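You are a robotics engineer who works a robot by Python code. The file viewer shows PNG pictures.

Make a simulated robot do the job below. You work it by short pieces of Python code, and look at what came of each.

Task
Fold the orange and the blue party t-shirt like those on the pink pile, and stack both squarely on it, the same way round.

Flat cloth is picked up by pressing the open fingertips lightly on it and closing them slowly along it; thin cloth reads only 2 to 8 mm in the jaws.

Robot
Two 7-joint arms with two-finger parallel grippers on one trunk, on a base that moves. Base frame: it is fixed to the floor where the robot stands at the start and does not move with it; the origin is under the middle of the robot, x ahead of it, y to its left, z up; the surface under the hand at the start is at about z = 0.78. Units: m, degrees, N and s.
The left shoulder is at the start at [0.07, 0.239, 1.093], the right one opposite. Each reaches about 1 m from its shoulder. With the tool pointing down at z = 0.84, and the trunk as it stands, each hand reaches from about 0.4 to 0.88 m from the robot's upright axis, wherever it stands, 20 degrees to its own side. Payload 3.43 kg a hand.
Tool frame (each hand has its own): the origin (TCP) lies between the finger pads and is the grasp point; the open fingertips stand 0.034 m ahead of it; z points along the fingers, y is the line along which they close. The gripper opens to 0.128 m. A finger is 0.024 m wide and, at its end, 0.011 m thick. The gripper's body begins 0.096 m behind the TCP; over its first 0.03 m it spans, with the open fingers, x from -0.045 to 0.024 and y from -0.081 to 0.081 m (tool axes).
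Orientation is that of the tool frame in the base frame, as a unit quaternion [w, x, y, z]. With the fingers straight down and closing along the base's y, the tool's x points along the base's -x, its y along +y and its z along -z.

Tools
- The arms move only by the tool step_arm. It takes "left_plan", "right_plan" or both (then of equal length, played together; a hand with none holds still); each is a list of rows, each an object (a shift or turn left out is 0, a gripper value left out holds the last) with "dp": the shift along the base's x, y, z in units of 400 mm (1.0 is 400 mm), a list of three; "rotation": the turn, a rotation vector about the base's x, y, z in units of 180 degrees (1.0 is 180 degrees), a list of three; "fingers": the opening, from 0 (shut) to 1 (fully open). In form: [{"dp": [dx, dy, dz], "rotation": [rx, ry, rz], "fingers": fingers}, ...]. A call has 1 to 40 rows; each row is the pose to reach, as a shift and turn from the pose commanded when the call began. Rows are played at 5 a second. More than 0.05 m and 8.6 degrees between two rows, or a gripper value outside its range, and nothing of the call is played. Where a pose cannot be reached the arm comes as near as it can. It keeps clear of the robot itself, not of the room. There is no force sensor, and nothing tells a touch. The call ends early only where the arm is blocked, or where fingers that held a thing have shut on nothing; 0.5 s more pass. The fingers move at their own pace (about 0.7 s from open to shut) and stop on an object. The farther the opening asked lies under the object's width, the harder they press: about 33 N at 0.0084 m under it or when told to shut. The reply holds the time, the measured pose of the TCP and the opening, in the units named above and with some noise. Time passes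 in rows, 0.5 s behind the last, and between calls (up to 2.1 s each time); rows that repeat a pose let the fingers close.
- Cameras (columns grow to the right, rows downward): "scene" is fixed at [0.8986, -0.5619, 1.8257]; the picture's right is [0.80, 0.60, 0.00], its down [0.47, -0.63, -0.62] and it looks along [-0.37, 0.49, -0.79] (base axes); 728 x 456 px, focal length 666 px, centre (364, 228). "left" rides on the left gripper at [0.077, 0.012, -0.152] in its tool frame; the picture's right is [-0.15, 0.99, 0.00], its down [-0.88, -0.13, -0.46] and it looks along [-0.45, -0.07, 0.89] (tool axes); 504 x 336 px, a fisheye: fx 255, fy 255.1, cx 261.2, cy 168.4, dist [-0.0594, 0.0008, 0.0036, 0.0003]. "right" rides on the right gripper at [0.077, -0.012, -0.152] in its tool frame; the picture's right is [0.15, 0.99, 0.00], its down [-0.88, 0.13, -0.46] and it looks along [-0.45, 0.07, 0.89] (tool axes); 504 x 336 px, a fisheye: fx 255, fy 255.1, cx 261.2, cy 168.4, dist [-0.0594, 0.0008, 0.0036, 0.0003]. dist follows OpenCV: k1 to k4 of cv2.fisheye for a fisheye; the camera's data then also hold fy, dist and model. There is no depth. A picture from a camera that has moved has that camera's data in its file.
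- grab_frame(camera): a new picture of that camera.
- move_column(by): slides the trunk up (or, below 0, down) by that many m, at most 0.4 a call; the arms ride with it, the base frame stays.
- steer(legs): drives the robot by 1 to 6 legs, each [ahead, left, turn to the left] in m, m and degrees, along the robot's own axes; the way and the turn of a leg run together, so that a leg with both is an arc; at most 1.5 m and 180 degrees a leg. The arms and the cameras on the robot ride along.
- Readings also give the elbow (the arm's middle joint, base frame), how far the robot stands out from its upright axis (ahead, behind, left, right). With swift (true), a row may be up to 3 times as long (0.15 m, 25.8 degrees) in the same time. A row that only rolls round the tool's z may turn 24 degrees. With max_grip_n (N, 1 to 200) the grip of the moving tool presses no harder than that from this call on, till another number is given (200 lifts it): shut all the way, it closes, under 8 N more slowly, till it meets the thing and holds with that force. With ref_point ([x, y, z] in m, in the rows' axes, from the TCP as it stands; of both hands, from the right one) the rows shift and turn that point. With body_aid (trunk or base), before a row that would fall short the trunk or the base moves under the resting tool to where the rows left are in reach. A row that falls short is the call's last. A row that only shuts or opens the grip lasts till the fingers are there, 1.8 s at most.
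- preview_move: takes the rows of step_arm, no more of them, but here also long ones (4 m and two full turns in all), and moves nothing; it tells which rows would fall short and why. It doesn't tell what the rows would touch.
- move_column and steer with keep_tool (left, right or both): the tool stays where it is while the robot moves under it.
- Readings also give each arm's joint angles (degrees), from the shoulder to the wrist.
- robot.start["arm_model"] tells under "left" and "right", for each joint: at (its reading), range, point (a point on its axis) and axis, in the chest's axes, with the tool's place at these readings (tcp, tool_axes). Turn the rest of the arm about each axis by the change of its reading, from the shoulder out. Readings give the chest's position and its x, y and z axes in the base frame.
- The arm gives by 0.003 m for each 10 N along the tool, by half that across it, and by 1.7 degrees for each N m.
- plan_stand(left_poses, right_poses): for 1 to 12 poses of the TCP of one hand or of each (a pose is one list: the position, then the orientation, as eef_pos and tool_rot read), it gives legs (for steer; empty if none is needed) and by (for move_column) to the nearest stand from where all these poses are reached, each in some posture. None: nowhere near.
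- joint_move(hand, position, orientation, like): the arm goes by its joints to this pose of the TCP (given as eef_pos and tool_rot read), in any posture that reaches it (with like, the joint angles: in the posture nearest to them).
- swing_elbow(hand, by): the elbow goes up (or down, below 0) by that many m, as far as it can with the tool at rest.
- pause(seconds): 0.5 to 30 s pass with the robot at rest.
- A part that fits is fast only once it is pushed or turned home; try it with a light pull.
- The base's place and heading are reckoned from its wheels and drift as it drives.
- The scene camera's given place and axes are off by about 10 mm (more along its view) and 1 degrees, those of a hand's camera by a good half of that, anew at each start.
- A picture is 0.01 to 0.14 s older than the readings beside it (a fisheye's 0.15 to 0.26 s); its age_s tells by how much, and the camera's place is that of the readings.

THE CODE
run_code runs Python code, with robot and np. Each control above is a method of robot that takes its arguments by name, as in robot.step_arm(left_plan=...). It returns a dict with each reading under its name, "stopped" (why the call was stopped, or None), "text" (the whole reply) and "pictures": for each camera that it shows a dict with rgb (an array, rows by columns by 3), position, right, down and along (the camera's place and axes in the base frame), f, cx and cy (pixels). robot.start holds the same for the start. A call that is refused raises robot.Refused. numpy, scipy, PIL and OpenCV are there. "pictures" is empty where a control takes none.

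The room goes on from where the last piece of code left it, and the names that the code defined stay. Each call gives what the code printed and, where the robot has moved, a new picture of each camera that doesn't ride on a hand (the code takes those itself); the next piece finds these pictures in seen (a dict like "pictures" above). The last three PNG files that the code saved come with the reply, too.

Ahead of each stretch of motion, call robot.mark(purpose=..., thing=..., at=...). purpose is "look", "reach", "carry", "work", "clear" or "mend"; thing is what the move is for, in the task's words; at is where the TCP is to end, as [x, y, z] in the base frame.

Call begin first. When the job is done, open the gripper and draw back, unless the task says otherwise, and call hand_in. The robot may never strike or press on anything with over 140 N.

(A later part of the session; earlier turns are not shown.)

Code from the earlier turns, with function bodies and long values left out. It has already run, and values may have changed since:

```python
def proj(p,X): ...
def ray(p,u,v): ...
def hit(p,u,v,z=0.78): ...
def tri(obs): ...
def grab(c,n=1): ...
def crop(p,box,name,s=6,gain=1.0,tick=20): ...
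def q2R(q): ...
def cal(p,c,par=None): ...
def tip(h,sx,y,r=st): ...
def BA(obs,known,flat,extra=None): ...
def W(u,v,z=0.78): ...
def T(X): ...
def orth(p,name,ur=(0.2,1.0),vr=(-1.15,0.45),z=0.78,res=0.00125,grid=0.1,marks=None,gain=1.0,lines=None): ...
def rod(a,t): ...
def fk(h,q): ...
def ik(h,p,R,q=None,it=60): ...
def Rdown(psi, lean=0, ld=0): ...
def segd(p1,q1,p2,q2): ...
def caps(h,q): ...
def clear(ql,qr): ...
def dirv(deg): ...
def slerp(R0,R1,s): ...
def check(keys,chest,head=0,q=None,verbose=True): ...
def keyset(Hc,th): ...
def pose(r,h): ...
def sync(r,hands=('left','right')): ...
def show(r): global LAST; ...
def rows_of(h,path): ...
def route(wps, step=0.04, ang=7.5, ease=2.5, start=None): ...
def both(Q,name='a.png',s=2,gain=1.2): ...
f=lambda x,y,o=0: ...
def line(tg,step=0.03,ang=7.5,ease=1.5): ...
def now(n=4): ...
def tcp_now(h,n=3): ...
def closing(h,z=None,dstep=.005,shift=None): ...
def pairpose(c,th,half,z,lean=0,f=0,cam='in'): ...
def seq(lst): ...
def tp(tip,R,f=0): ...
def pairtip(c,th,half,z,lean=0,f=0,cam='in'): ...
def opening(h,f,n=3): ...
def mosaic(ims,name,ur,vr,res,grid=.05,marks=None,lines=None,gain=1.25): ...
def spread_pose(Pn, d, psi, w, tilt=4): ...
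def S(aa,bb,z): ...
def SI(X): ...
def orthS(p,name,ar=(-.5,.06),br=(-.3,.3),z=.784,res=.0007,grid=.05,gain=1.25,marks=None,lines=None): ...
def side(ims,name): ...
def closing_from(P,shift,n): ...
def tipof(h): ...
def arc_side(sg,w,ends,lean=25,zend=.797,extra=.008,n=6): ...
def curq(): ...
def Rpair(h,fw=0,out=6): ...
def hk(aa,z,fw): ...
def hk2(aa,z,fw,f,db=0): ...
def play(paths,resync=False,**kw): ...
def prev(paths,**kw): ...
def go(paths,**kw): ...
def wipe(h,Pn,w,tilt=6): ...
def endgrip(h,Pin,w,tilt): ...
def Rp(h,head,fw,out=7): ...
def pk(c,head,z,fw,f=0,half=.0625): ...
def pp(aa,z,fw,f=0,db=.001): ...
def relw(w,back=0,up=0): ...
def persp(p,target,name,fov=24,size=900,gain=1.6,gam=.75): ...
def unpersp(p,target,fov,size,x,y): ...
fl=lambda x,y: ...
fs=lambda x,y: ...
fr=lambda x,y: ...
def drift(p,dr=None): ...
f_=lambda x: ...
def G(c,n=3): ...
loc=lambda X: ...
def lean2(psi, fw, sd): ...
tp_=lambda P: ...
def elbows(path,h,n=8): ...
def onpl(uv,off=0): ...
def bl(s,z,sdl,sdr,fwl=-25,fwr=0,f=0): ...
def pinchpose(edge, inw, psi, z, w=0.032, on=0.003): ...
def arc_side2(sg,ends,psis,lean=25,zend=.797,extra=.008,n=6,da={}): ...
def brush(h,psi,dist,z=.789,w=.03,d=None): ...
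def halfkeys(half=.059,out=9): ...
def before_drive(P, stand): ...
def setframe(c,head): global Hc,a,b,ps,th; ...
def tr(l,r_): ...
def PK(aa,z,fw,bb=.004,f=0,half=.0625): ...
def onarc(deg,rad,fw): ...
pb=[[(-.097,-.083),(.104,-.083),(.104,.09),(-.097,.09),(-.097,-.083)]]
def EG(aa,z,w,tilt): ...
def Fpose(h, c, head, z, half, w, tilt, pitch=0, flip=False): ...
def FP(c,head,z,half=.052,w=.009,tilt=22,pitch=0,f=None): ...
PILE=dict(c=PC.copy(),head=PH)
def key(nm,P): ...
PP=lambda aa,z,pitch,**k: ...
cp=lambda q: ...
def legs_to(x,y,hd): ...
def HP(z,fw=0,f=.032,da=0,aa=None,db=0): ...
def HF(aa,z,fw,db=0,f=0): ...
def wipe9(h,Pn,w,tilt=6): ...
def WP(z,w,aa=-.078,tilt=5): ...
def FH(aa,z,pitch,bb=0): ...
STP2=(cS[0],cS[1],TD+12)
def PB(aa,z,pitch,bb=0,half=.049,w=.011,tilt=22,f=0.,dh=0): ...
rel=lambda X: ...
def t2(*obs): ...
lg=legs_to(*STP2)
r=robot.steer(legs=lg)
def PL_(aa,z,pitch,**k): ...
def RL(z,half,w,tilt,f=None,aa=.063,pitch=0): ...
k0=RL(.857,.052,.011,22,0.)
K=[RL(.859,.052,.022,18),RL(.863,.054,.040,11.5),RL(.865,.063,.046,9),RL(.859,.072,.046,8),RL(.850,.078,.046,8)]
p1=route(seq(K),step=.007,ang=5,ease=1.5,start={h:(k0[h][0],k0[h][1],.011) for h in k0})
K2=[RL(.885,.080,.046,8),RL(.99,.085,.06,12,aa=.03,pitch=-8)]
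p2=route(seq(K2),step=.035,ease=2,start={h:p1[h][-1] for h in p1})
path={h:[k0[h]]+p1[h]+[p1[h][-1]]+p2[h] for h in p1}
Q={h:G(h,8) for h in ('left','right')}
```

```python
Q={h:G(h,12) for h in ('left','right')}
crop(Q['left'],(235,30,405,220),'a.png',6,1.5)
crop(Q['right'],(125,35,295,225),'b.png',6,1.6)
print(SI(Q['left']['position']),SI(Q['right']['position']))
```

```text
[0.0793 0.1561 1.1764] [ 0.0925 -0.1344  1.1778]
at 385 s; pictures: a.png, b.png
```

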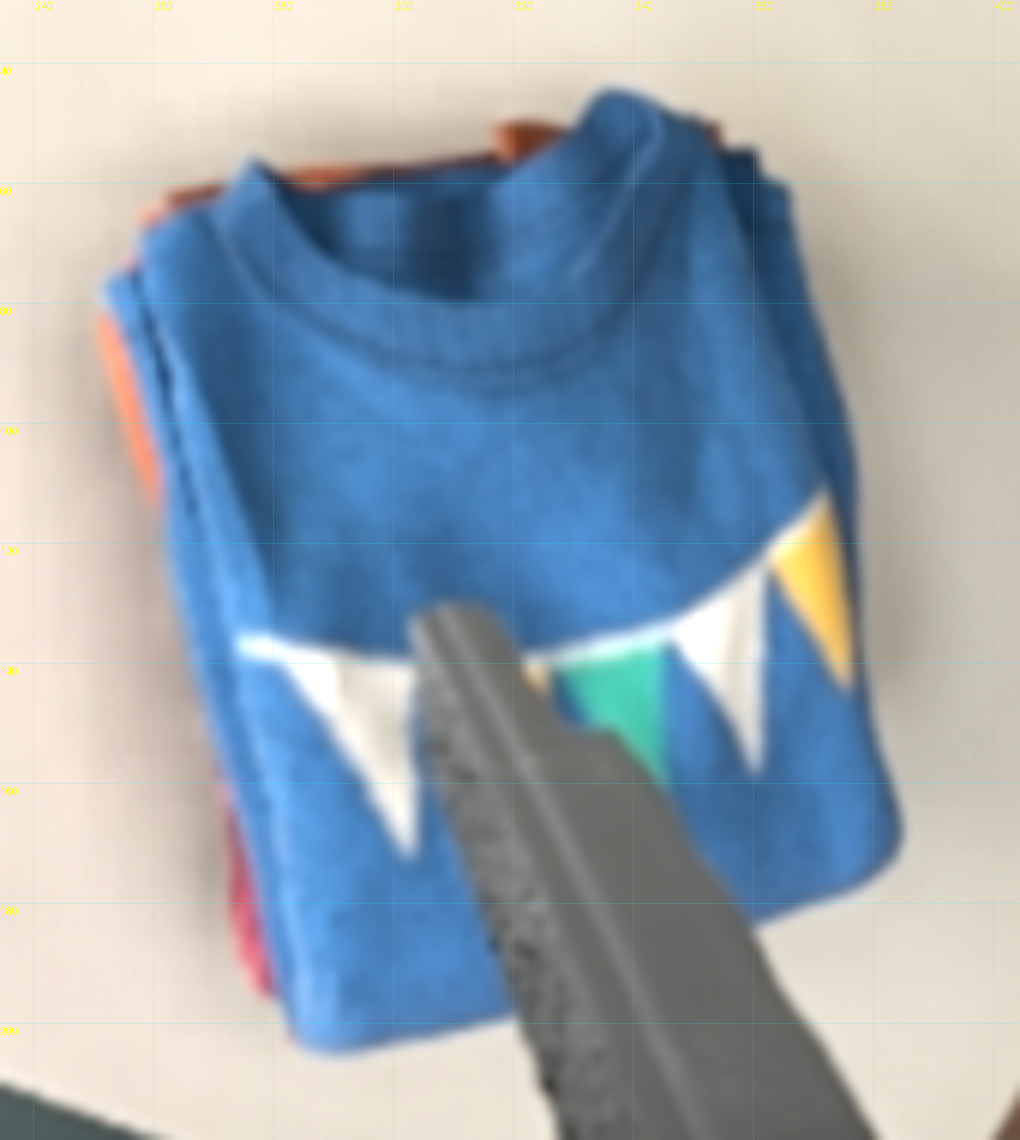

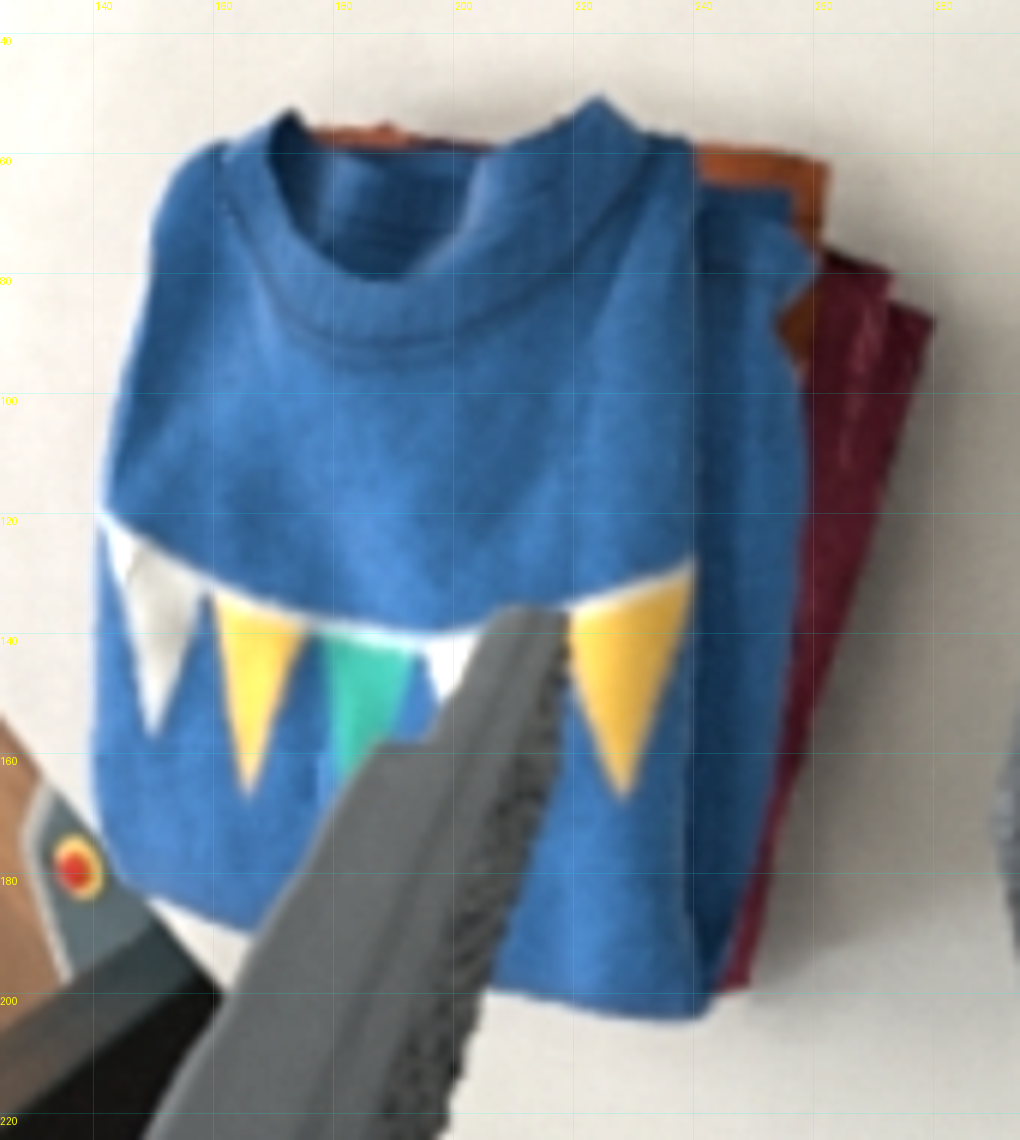

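```python
for nm,l,r_ in [('white tip',(303,173),(150,158)),('yellow tip',(376,146),(228.5,168)),('string -',(372,111),(240,127)),('green top l',(327,140),(176,140)),('green top r',(346,135),(195,142)),('neck+',(277,56),(173,52.5)),('neck-',(336,44),(224.5,50.5)),('front neck',(312,80),(190,81)),('hem corner-',(361,54),(256,66)),('fold corner+',(286,204),(143,180)),('fold corner-',(384,172),(243,203)),('or hem flap',(317,50),(205,58)),('or hem corner',(354,50),(263,62))]:
    print(nm,*tr(l,r_))
```

```text
white tip [-0.039   0.063   0.8792] [0.6 0.5]
yellow tip [-0.0246 -0.0578  0.8751] [0.1 0.1]
string - [ 0.028  -0.0608  0.865 ] [1.1 1.2]
green top l [-0.0031  0.023   0.8756] [1.1 1.1]
green top r [-0.0003 -0.0063  0.8759] [0.5 0.5]
neck+ [0.1169 0.0664 0.8472] [0.4 0.3]
neck- [ 0.1265 -0.0182  0.8586] [0.8 0.9]
front neck [0.0779 0.0253 0.8543] [0.7 0.7]
hem corner- [ 0.1122 -0.0626  0.852 ] [0.5 0.6]
fold corner+ [-0.0873  0.0872  0.8616] [1.1 1. ]
fold corner- [-0.0757 -0.0835  0.8617] [0.1 0.1]
or hem flap [0.1163 0.0101 0.853 ] [3. 3.]
or hem corner [ 0.1212 -0.0659  0.8286] [0.6 0.7]
at 385 s; pictures: none, as the robot has not moved
```

```python
ok=False
for aa,z,pitch,half in [(-.17,.97,-35,.13),(-.15,.97,-32,.14),(-.13,.97,-30,.15)]:
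    kk=PB(aa,z,pitch,bb=-.01,half=half,w=.128,tilt=12,f=.128)
    path=route(seq([kk]),step=.04,ease=3)
    if prev(path): ok=True; break
print(aa,ok)
if ok:
    robot.mark(purpose='clear',thing='pile of t-shirts',at=list(map(float,kk['left'][0])))
    play(path)
    Q={h:G(h,12) for h in ('left','right')}; both(Q,'a.png',1.8,1.3)
    for h,n in (('left','b.png'),('right','c.png')): persp(Q[h],S(0,0,.84),n,45,900,1.6)
```

```text
9 rows: left hand would fall short: row 6, 7, 8, 9 (row 6: joint 4 at its end (1 is at the shoulder); short by 0.023 m and 3.0 degrees; the last pose is in reach with the trunk moved by -0.2 m; with body_aid the robot looks for a place from which the rows are in reach)
9 rows: left hand would fall short: row 6, 7, 8, 9 (row 6: joint 4 at its end (1 is at the shoulder); short by 0.022 m and 3.0 degrees; the last pose is in reach with the trunk moved by -0.2 m; with body_aid the robot looks for a place from which the rows are in reach)
9 rows: left hand would fall short: row 6, 7, 8, 9 (row 6: joint 4 at its end (1 is at the shoulder); short by 0.02 m and 2.0 degrees; the last pose is in reach with the trunk moved by 0.15 m; with body_aid the robot looks for a place from which the rows are in reach)
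-0.13 False
at 385 s; pictures: scene
```

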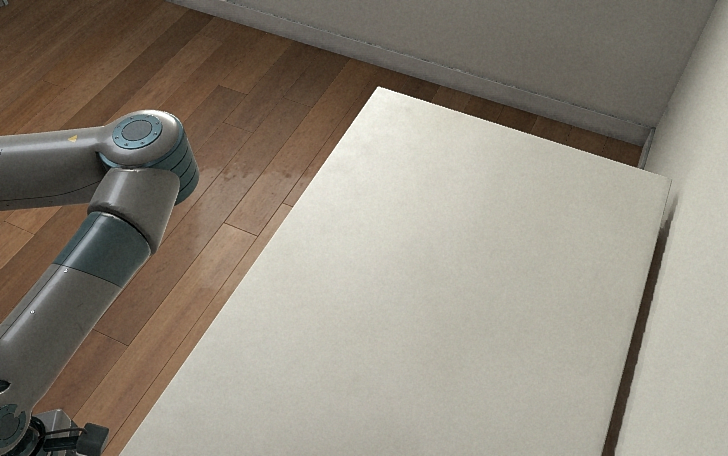

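```python
kk={'left':PB(.04,.98,-8,half=.19,w=.128,tilt=22,f=.128)['left'],'right':PB(-.17,.97,-35,bb=0,half=.11,w=.128,tilt=12,f=.128)['right']}
path=route(seq([kk]),step=.04,ease=3)
robot.mark(purpose='clear',thing='pile of t-shirts',at=list(map(float,kk['right'][0])))
go(path)
Q={h:G(h,12) for h in ('left','right')}; both(Q,'a.png',1.8,1.3)
for h,n in (('left','b.png'),('right','c.png')): persp(Q[h],S(0,0,.84),n,45,900,1.6)
print(SI(Q['left']['position']),SI(Q['right']['position']))
```

```text
9 rows: every row is in reach
t 387.7 stopped None base [0.0641, -0.8244, 24.7] chest z 1.2264
  left uvz [ 0.3266 -0.5853  0.9873] err [-0.0001  0.0012 -0.0002] 0.4deg grip 0.1278 [87.0, 48.9, -90.8, 139.2, -109.8, 72.4, 114.8]
  right uvz [ 0.4123 -1.0727  0.9862] err [ 0.0009  0.0001 -0.0001] 0.2deg grip 0.1278 [62.2, 93.1, -73.3, 137.2, -98.2, 44.8, 18.4]
[0.0976 0.3131 1.1402] [-0.1979 -0.2029  1.1581]
at 388 s; pictures: scene, a.png, b.png, c.png
```

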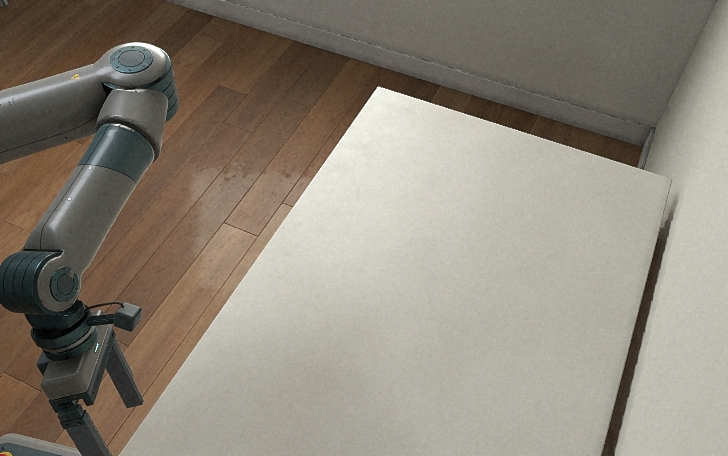

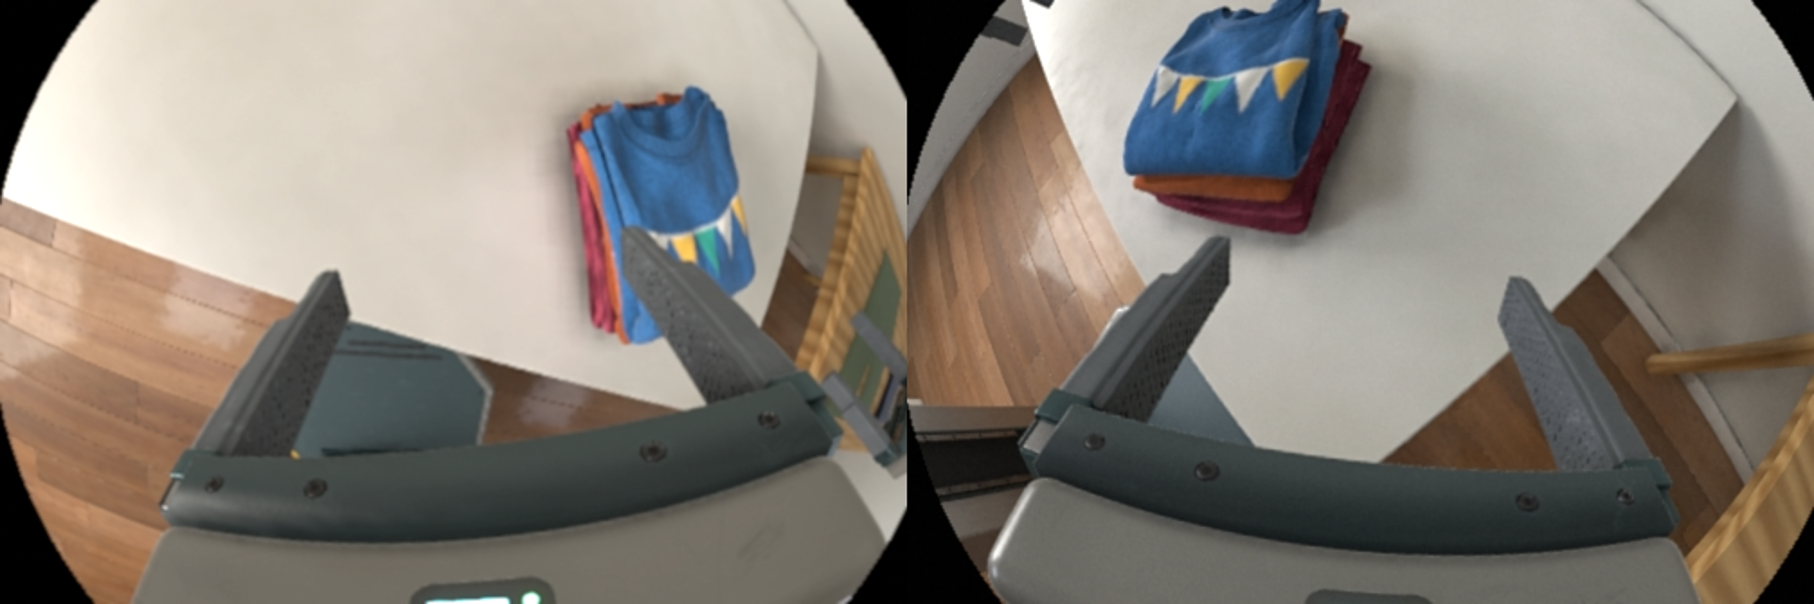

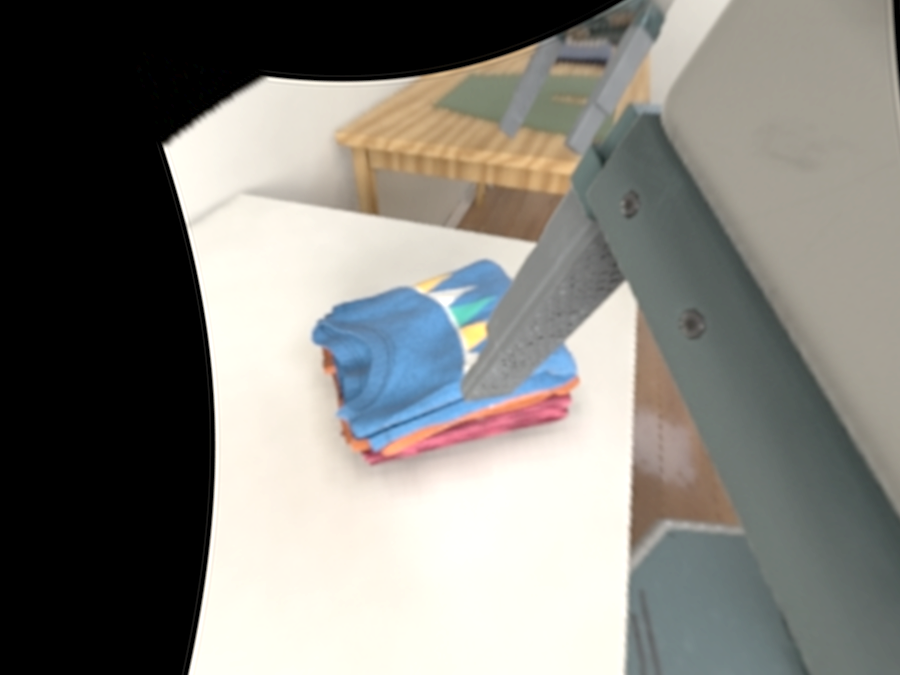

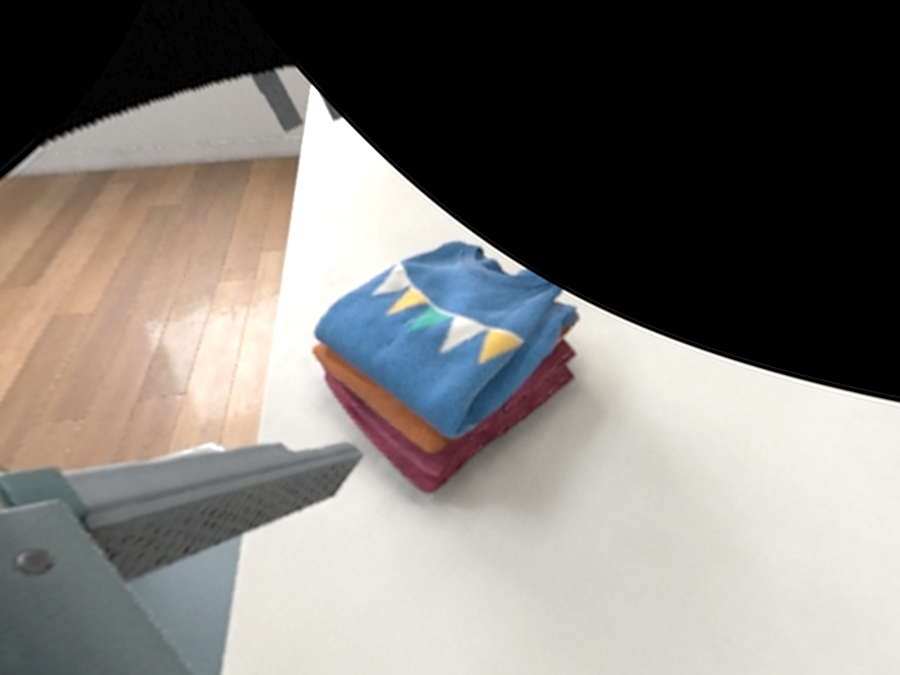

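```python
r=robot.pause(seconds=2); Q2_={h:G(h,12) for h in ('left','right')}
for h in Q2_:
    d=np.abs(Q2_[h]['rgb'].astype(float)-Q[h]['rgb'].astype(float)).mean(2); print(h,d.mean().round(2),np.percentile(d,99.9).round(1))
crop(Q2_['right'],(105,0,275,145),'a.png',6,1.6)
crop(Q2_['left'],(300,35,435,205),'b.png',6,1.3)
```

```text
left 2.34 8.0
right 0.86 6.7
at 390 s; pictures: scene, a.png, b.png
```

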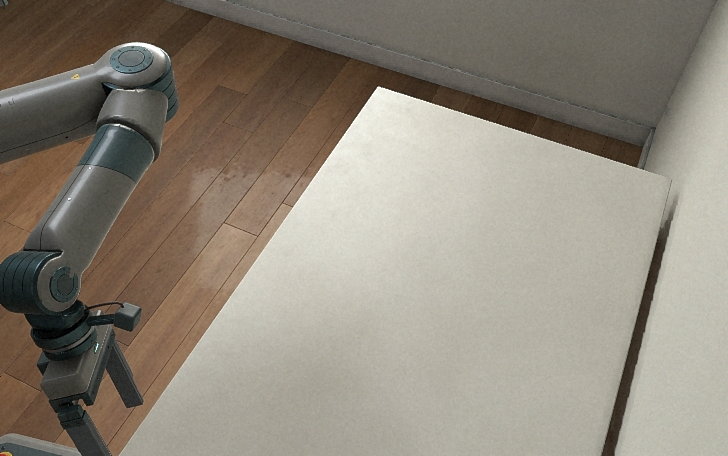

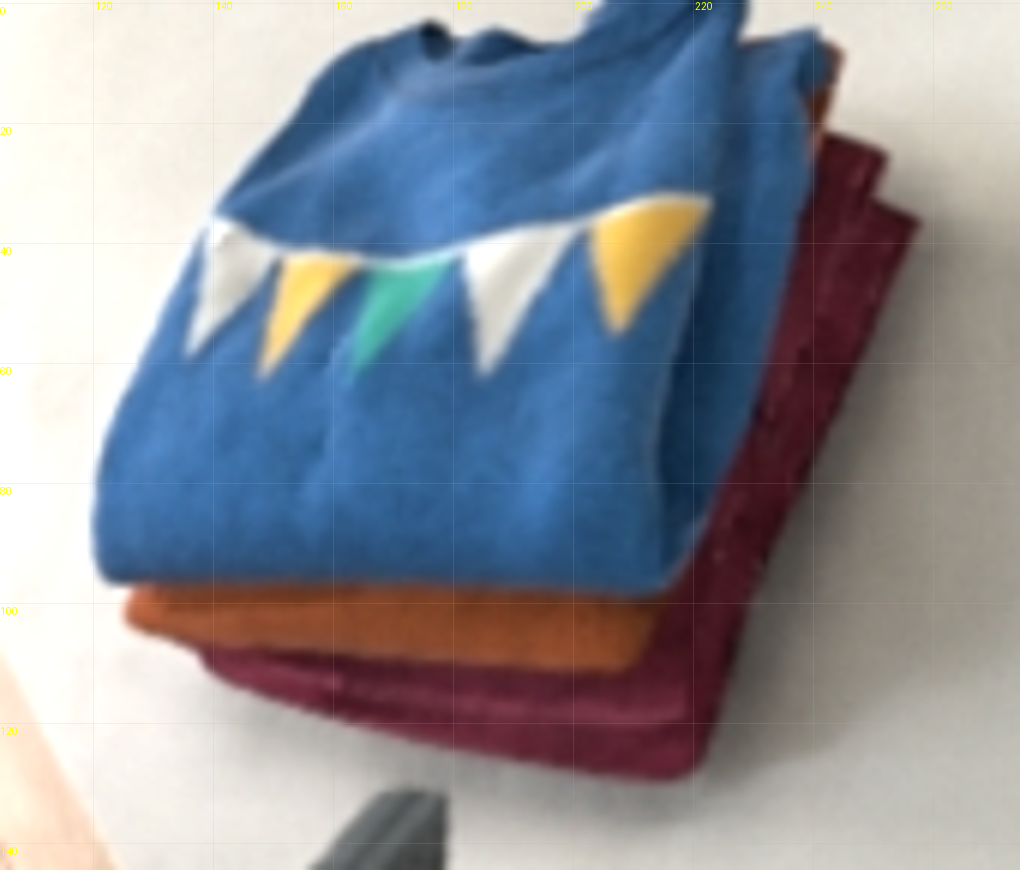

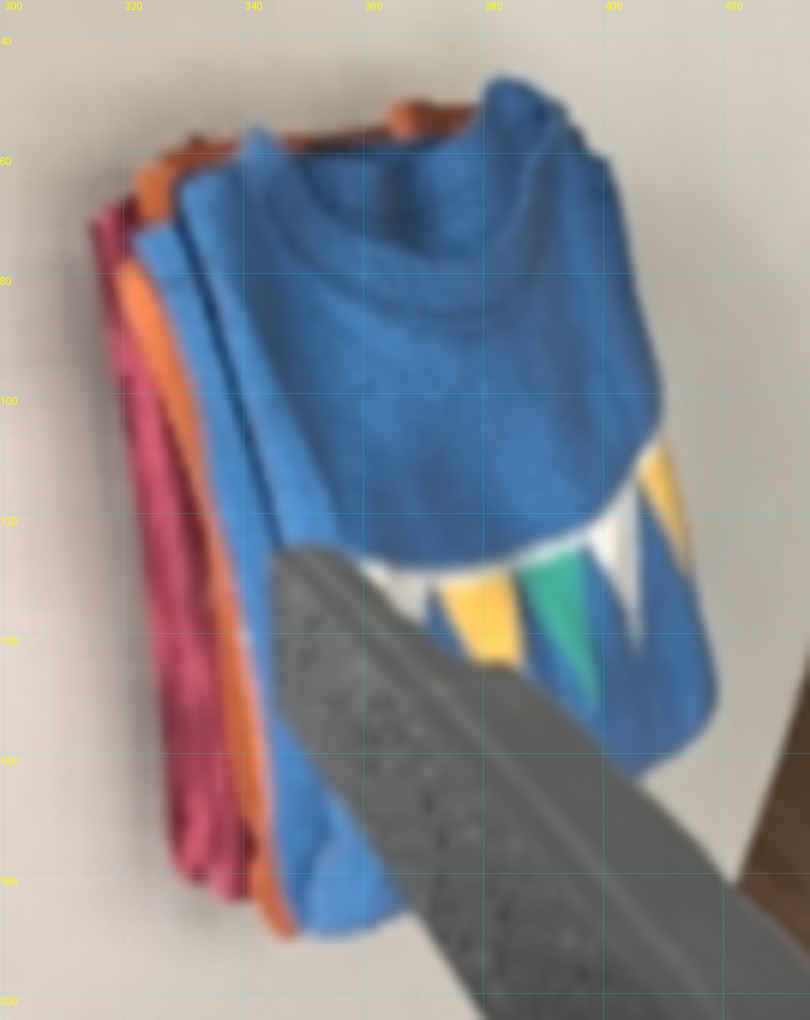

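Request:
hand_in()

```text
Handed in.
```

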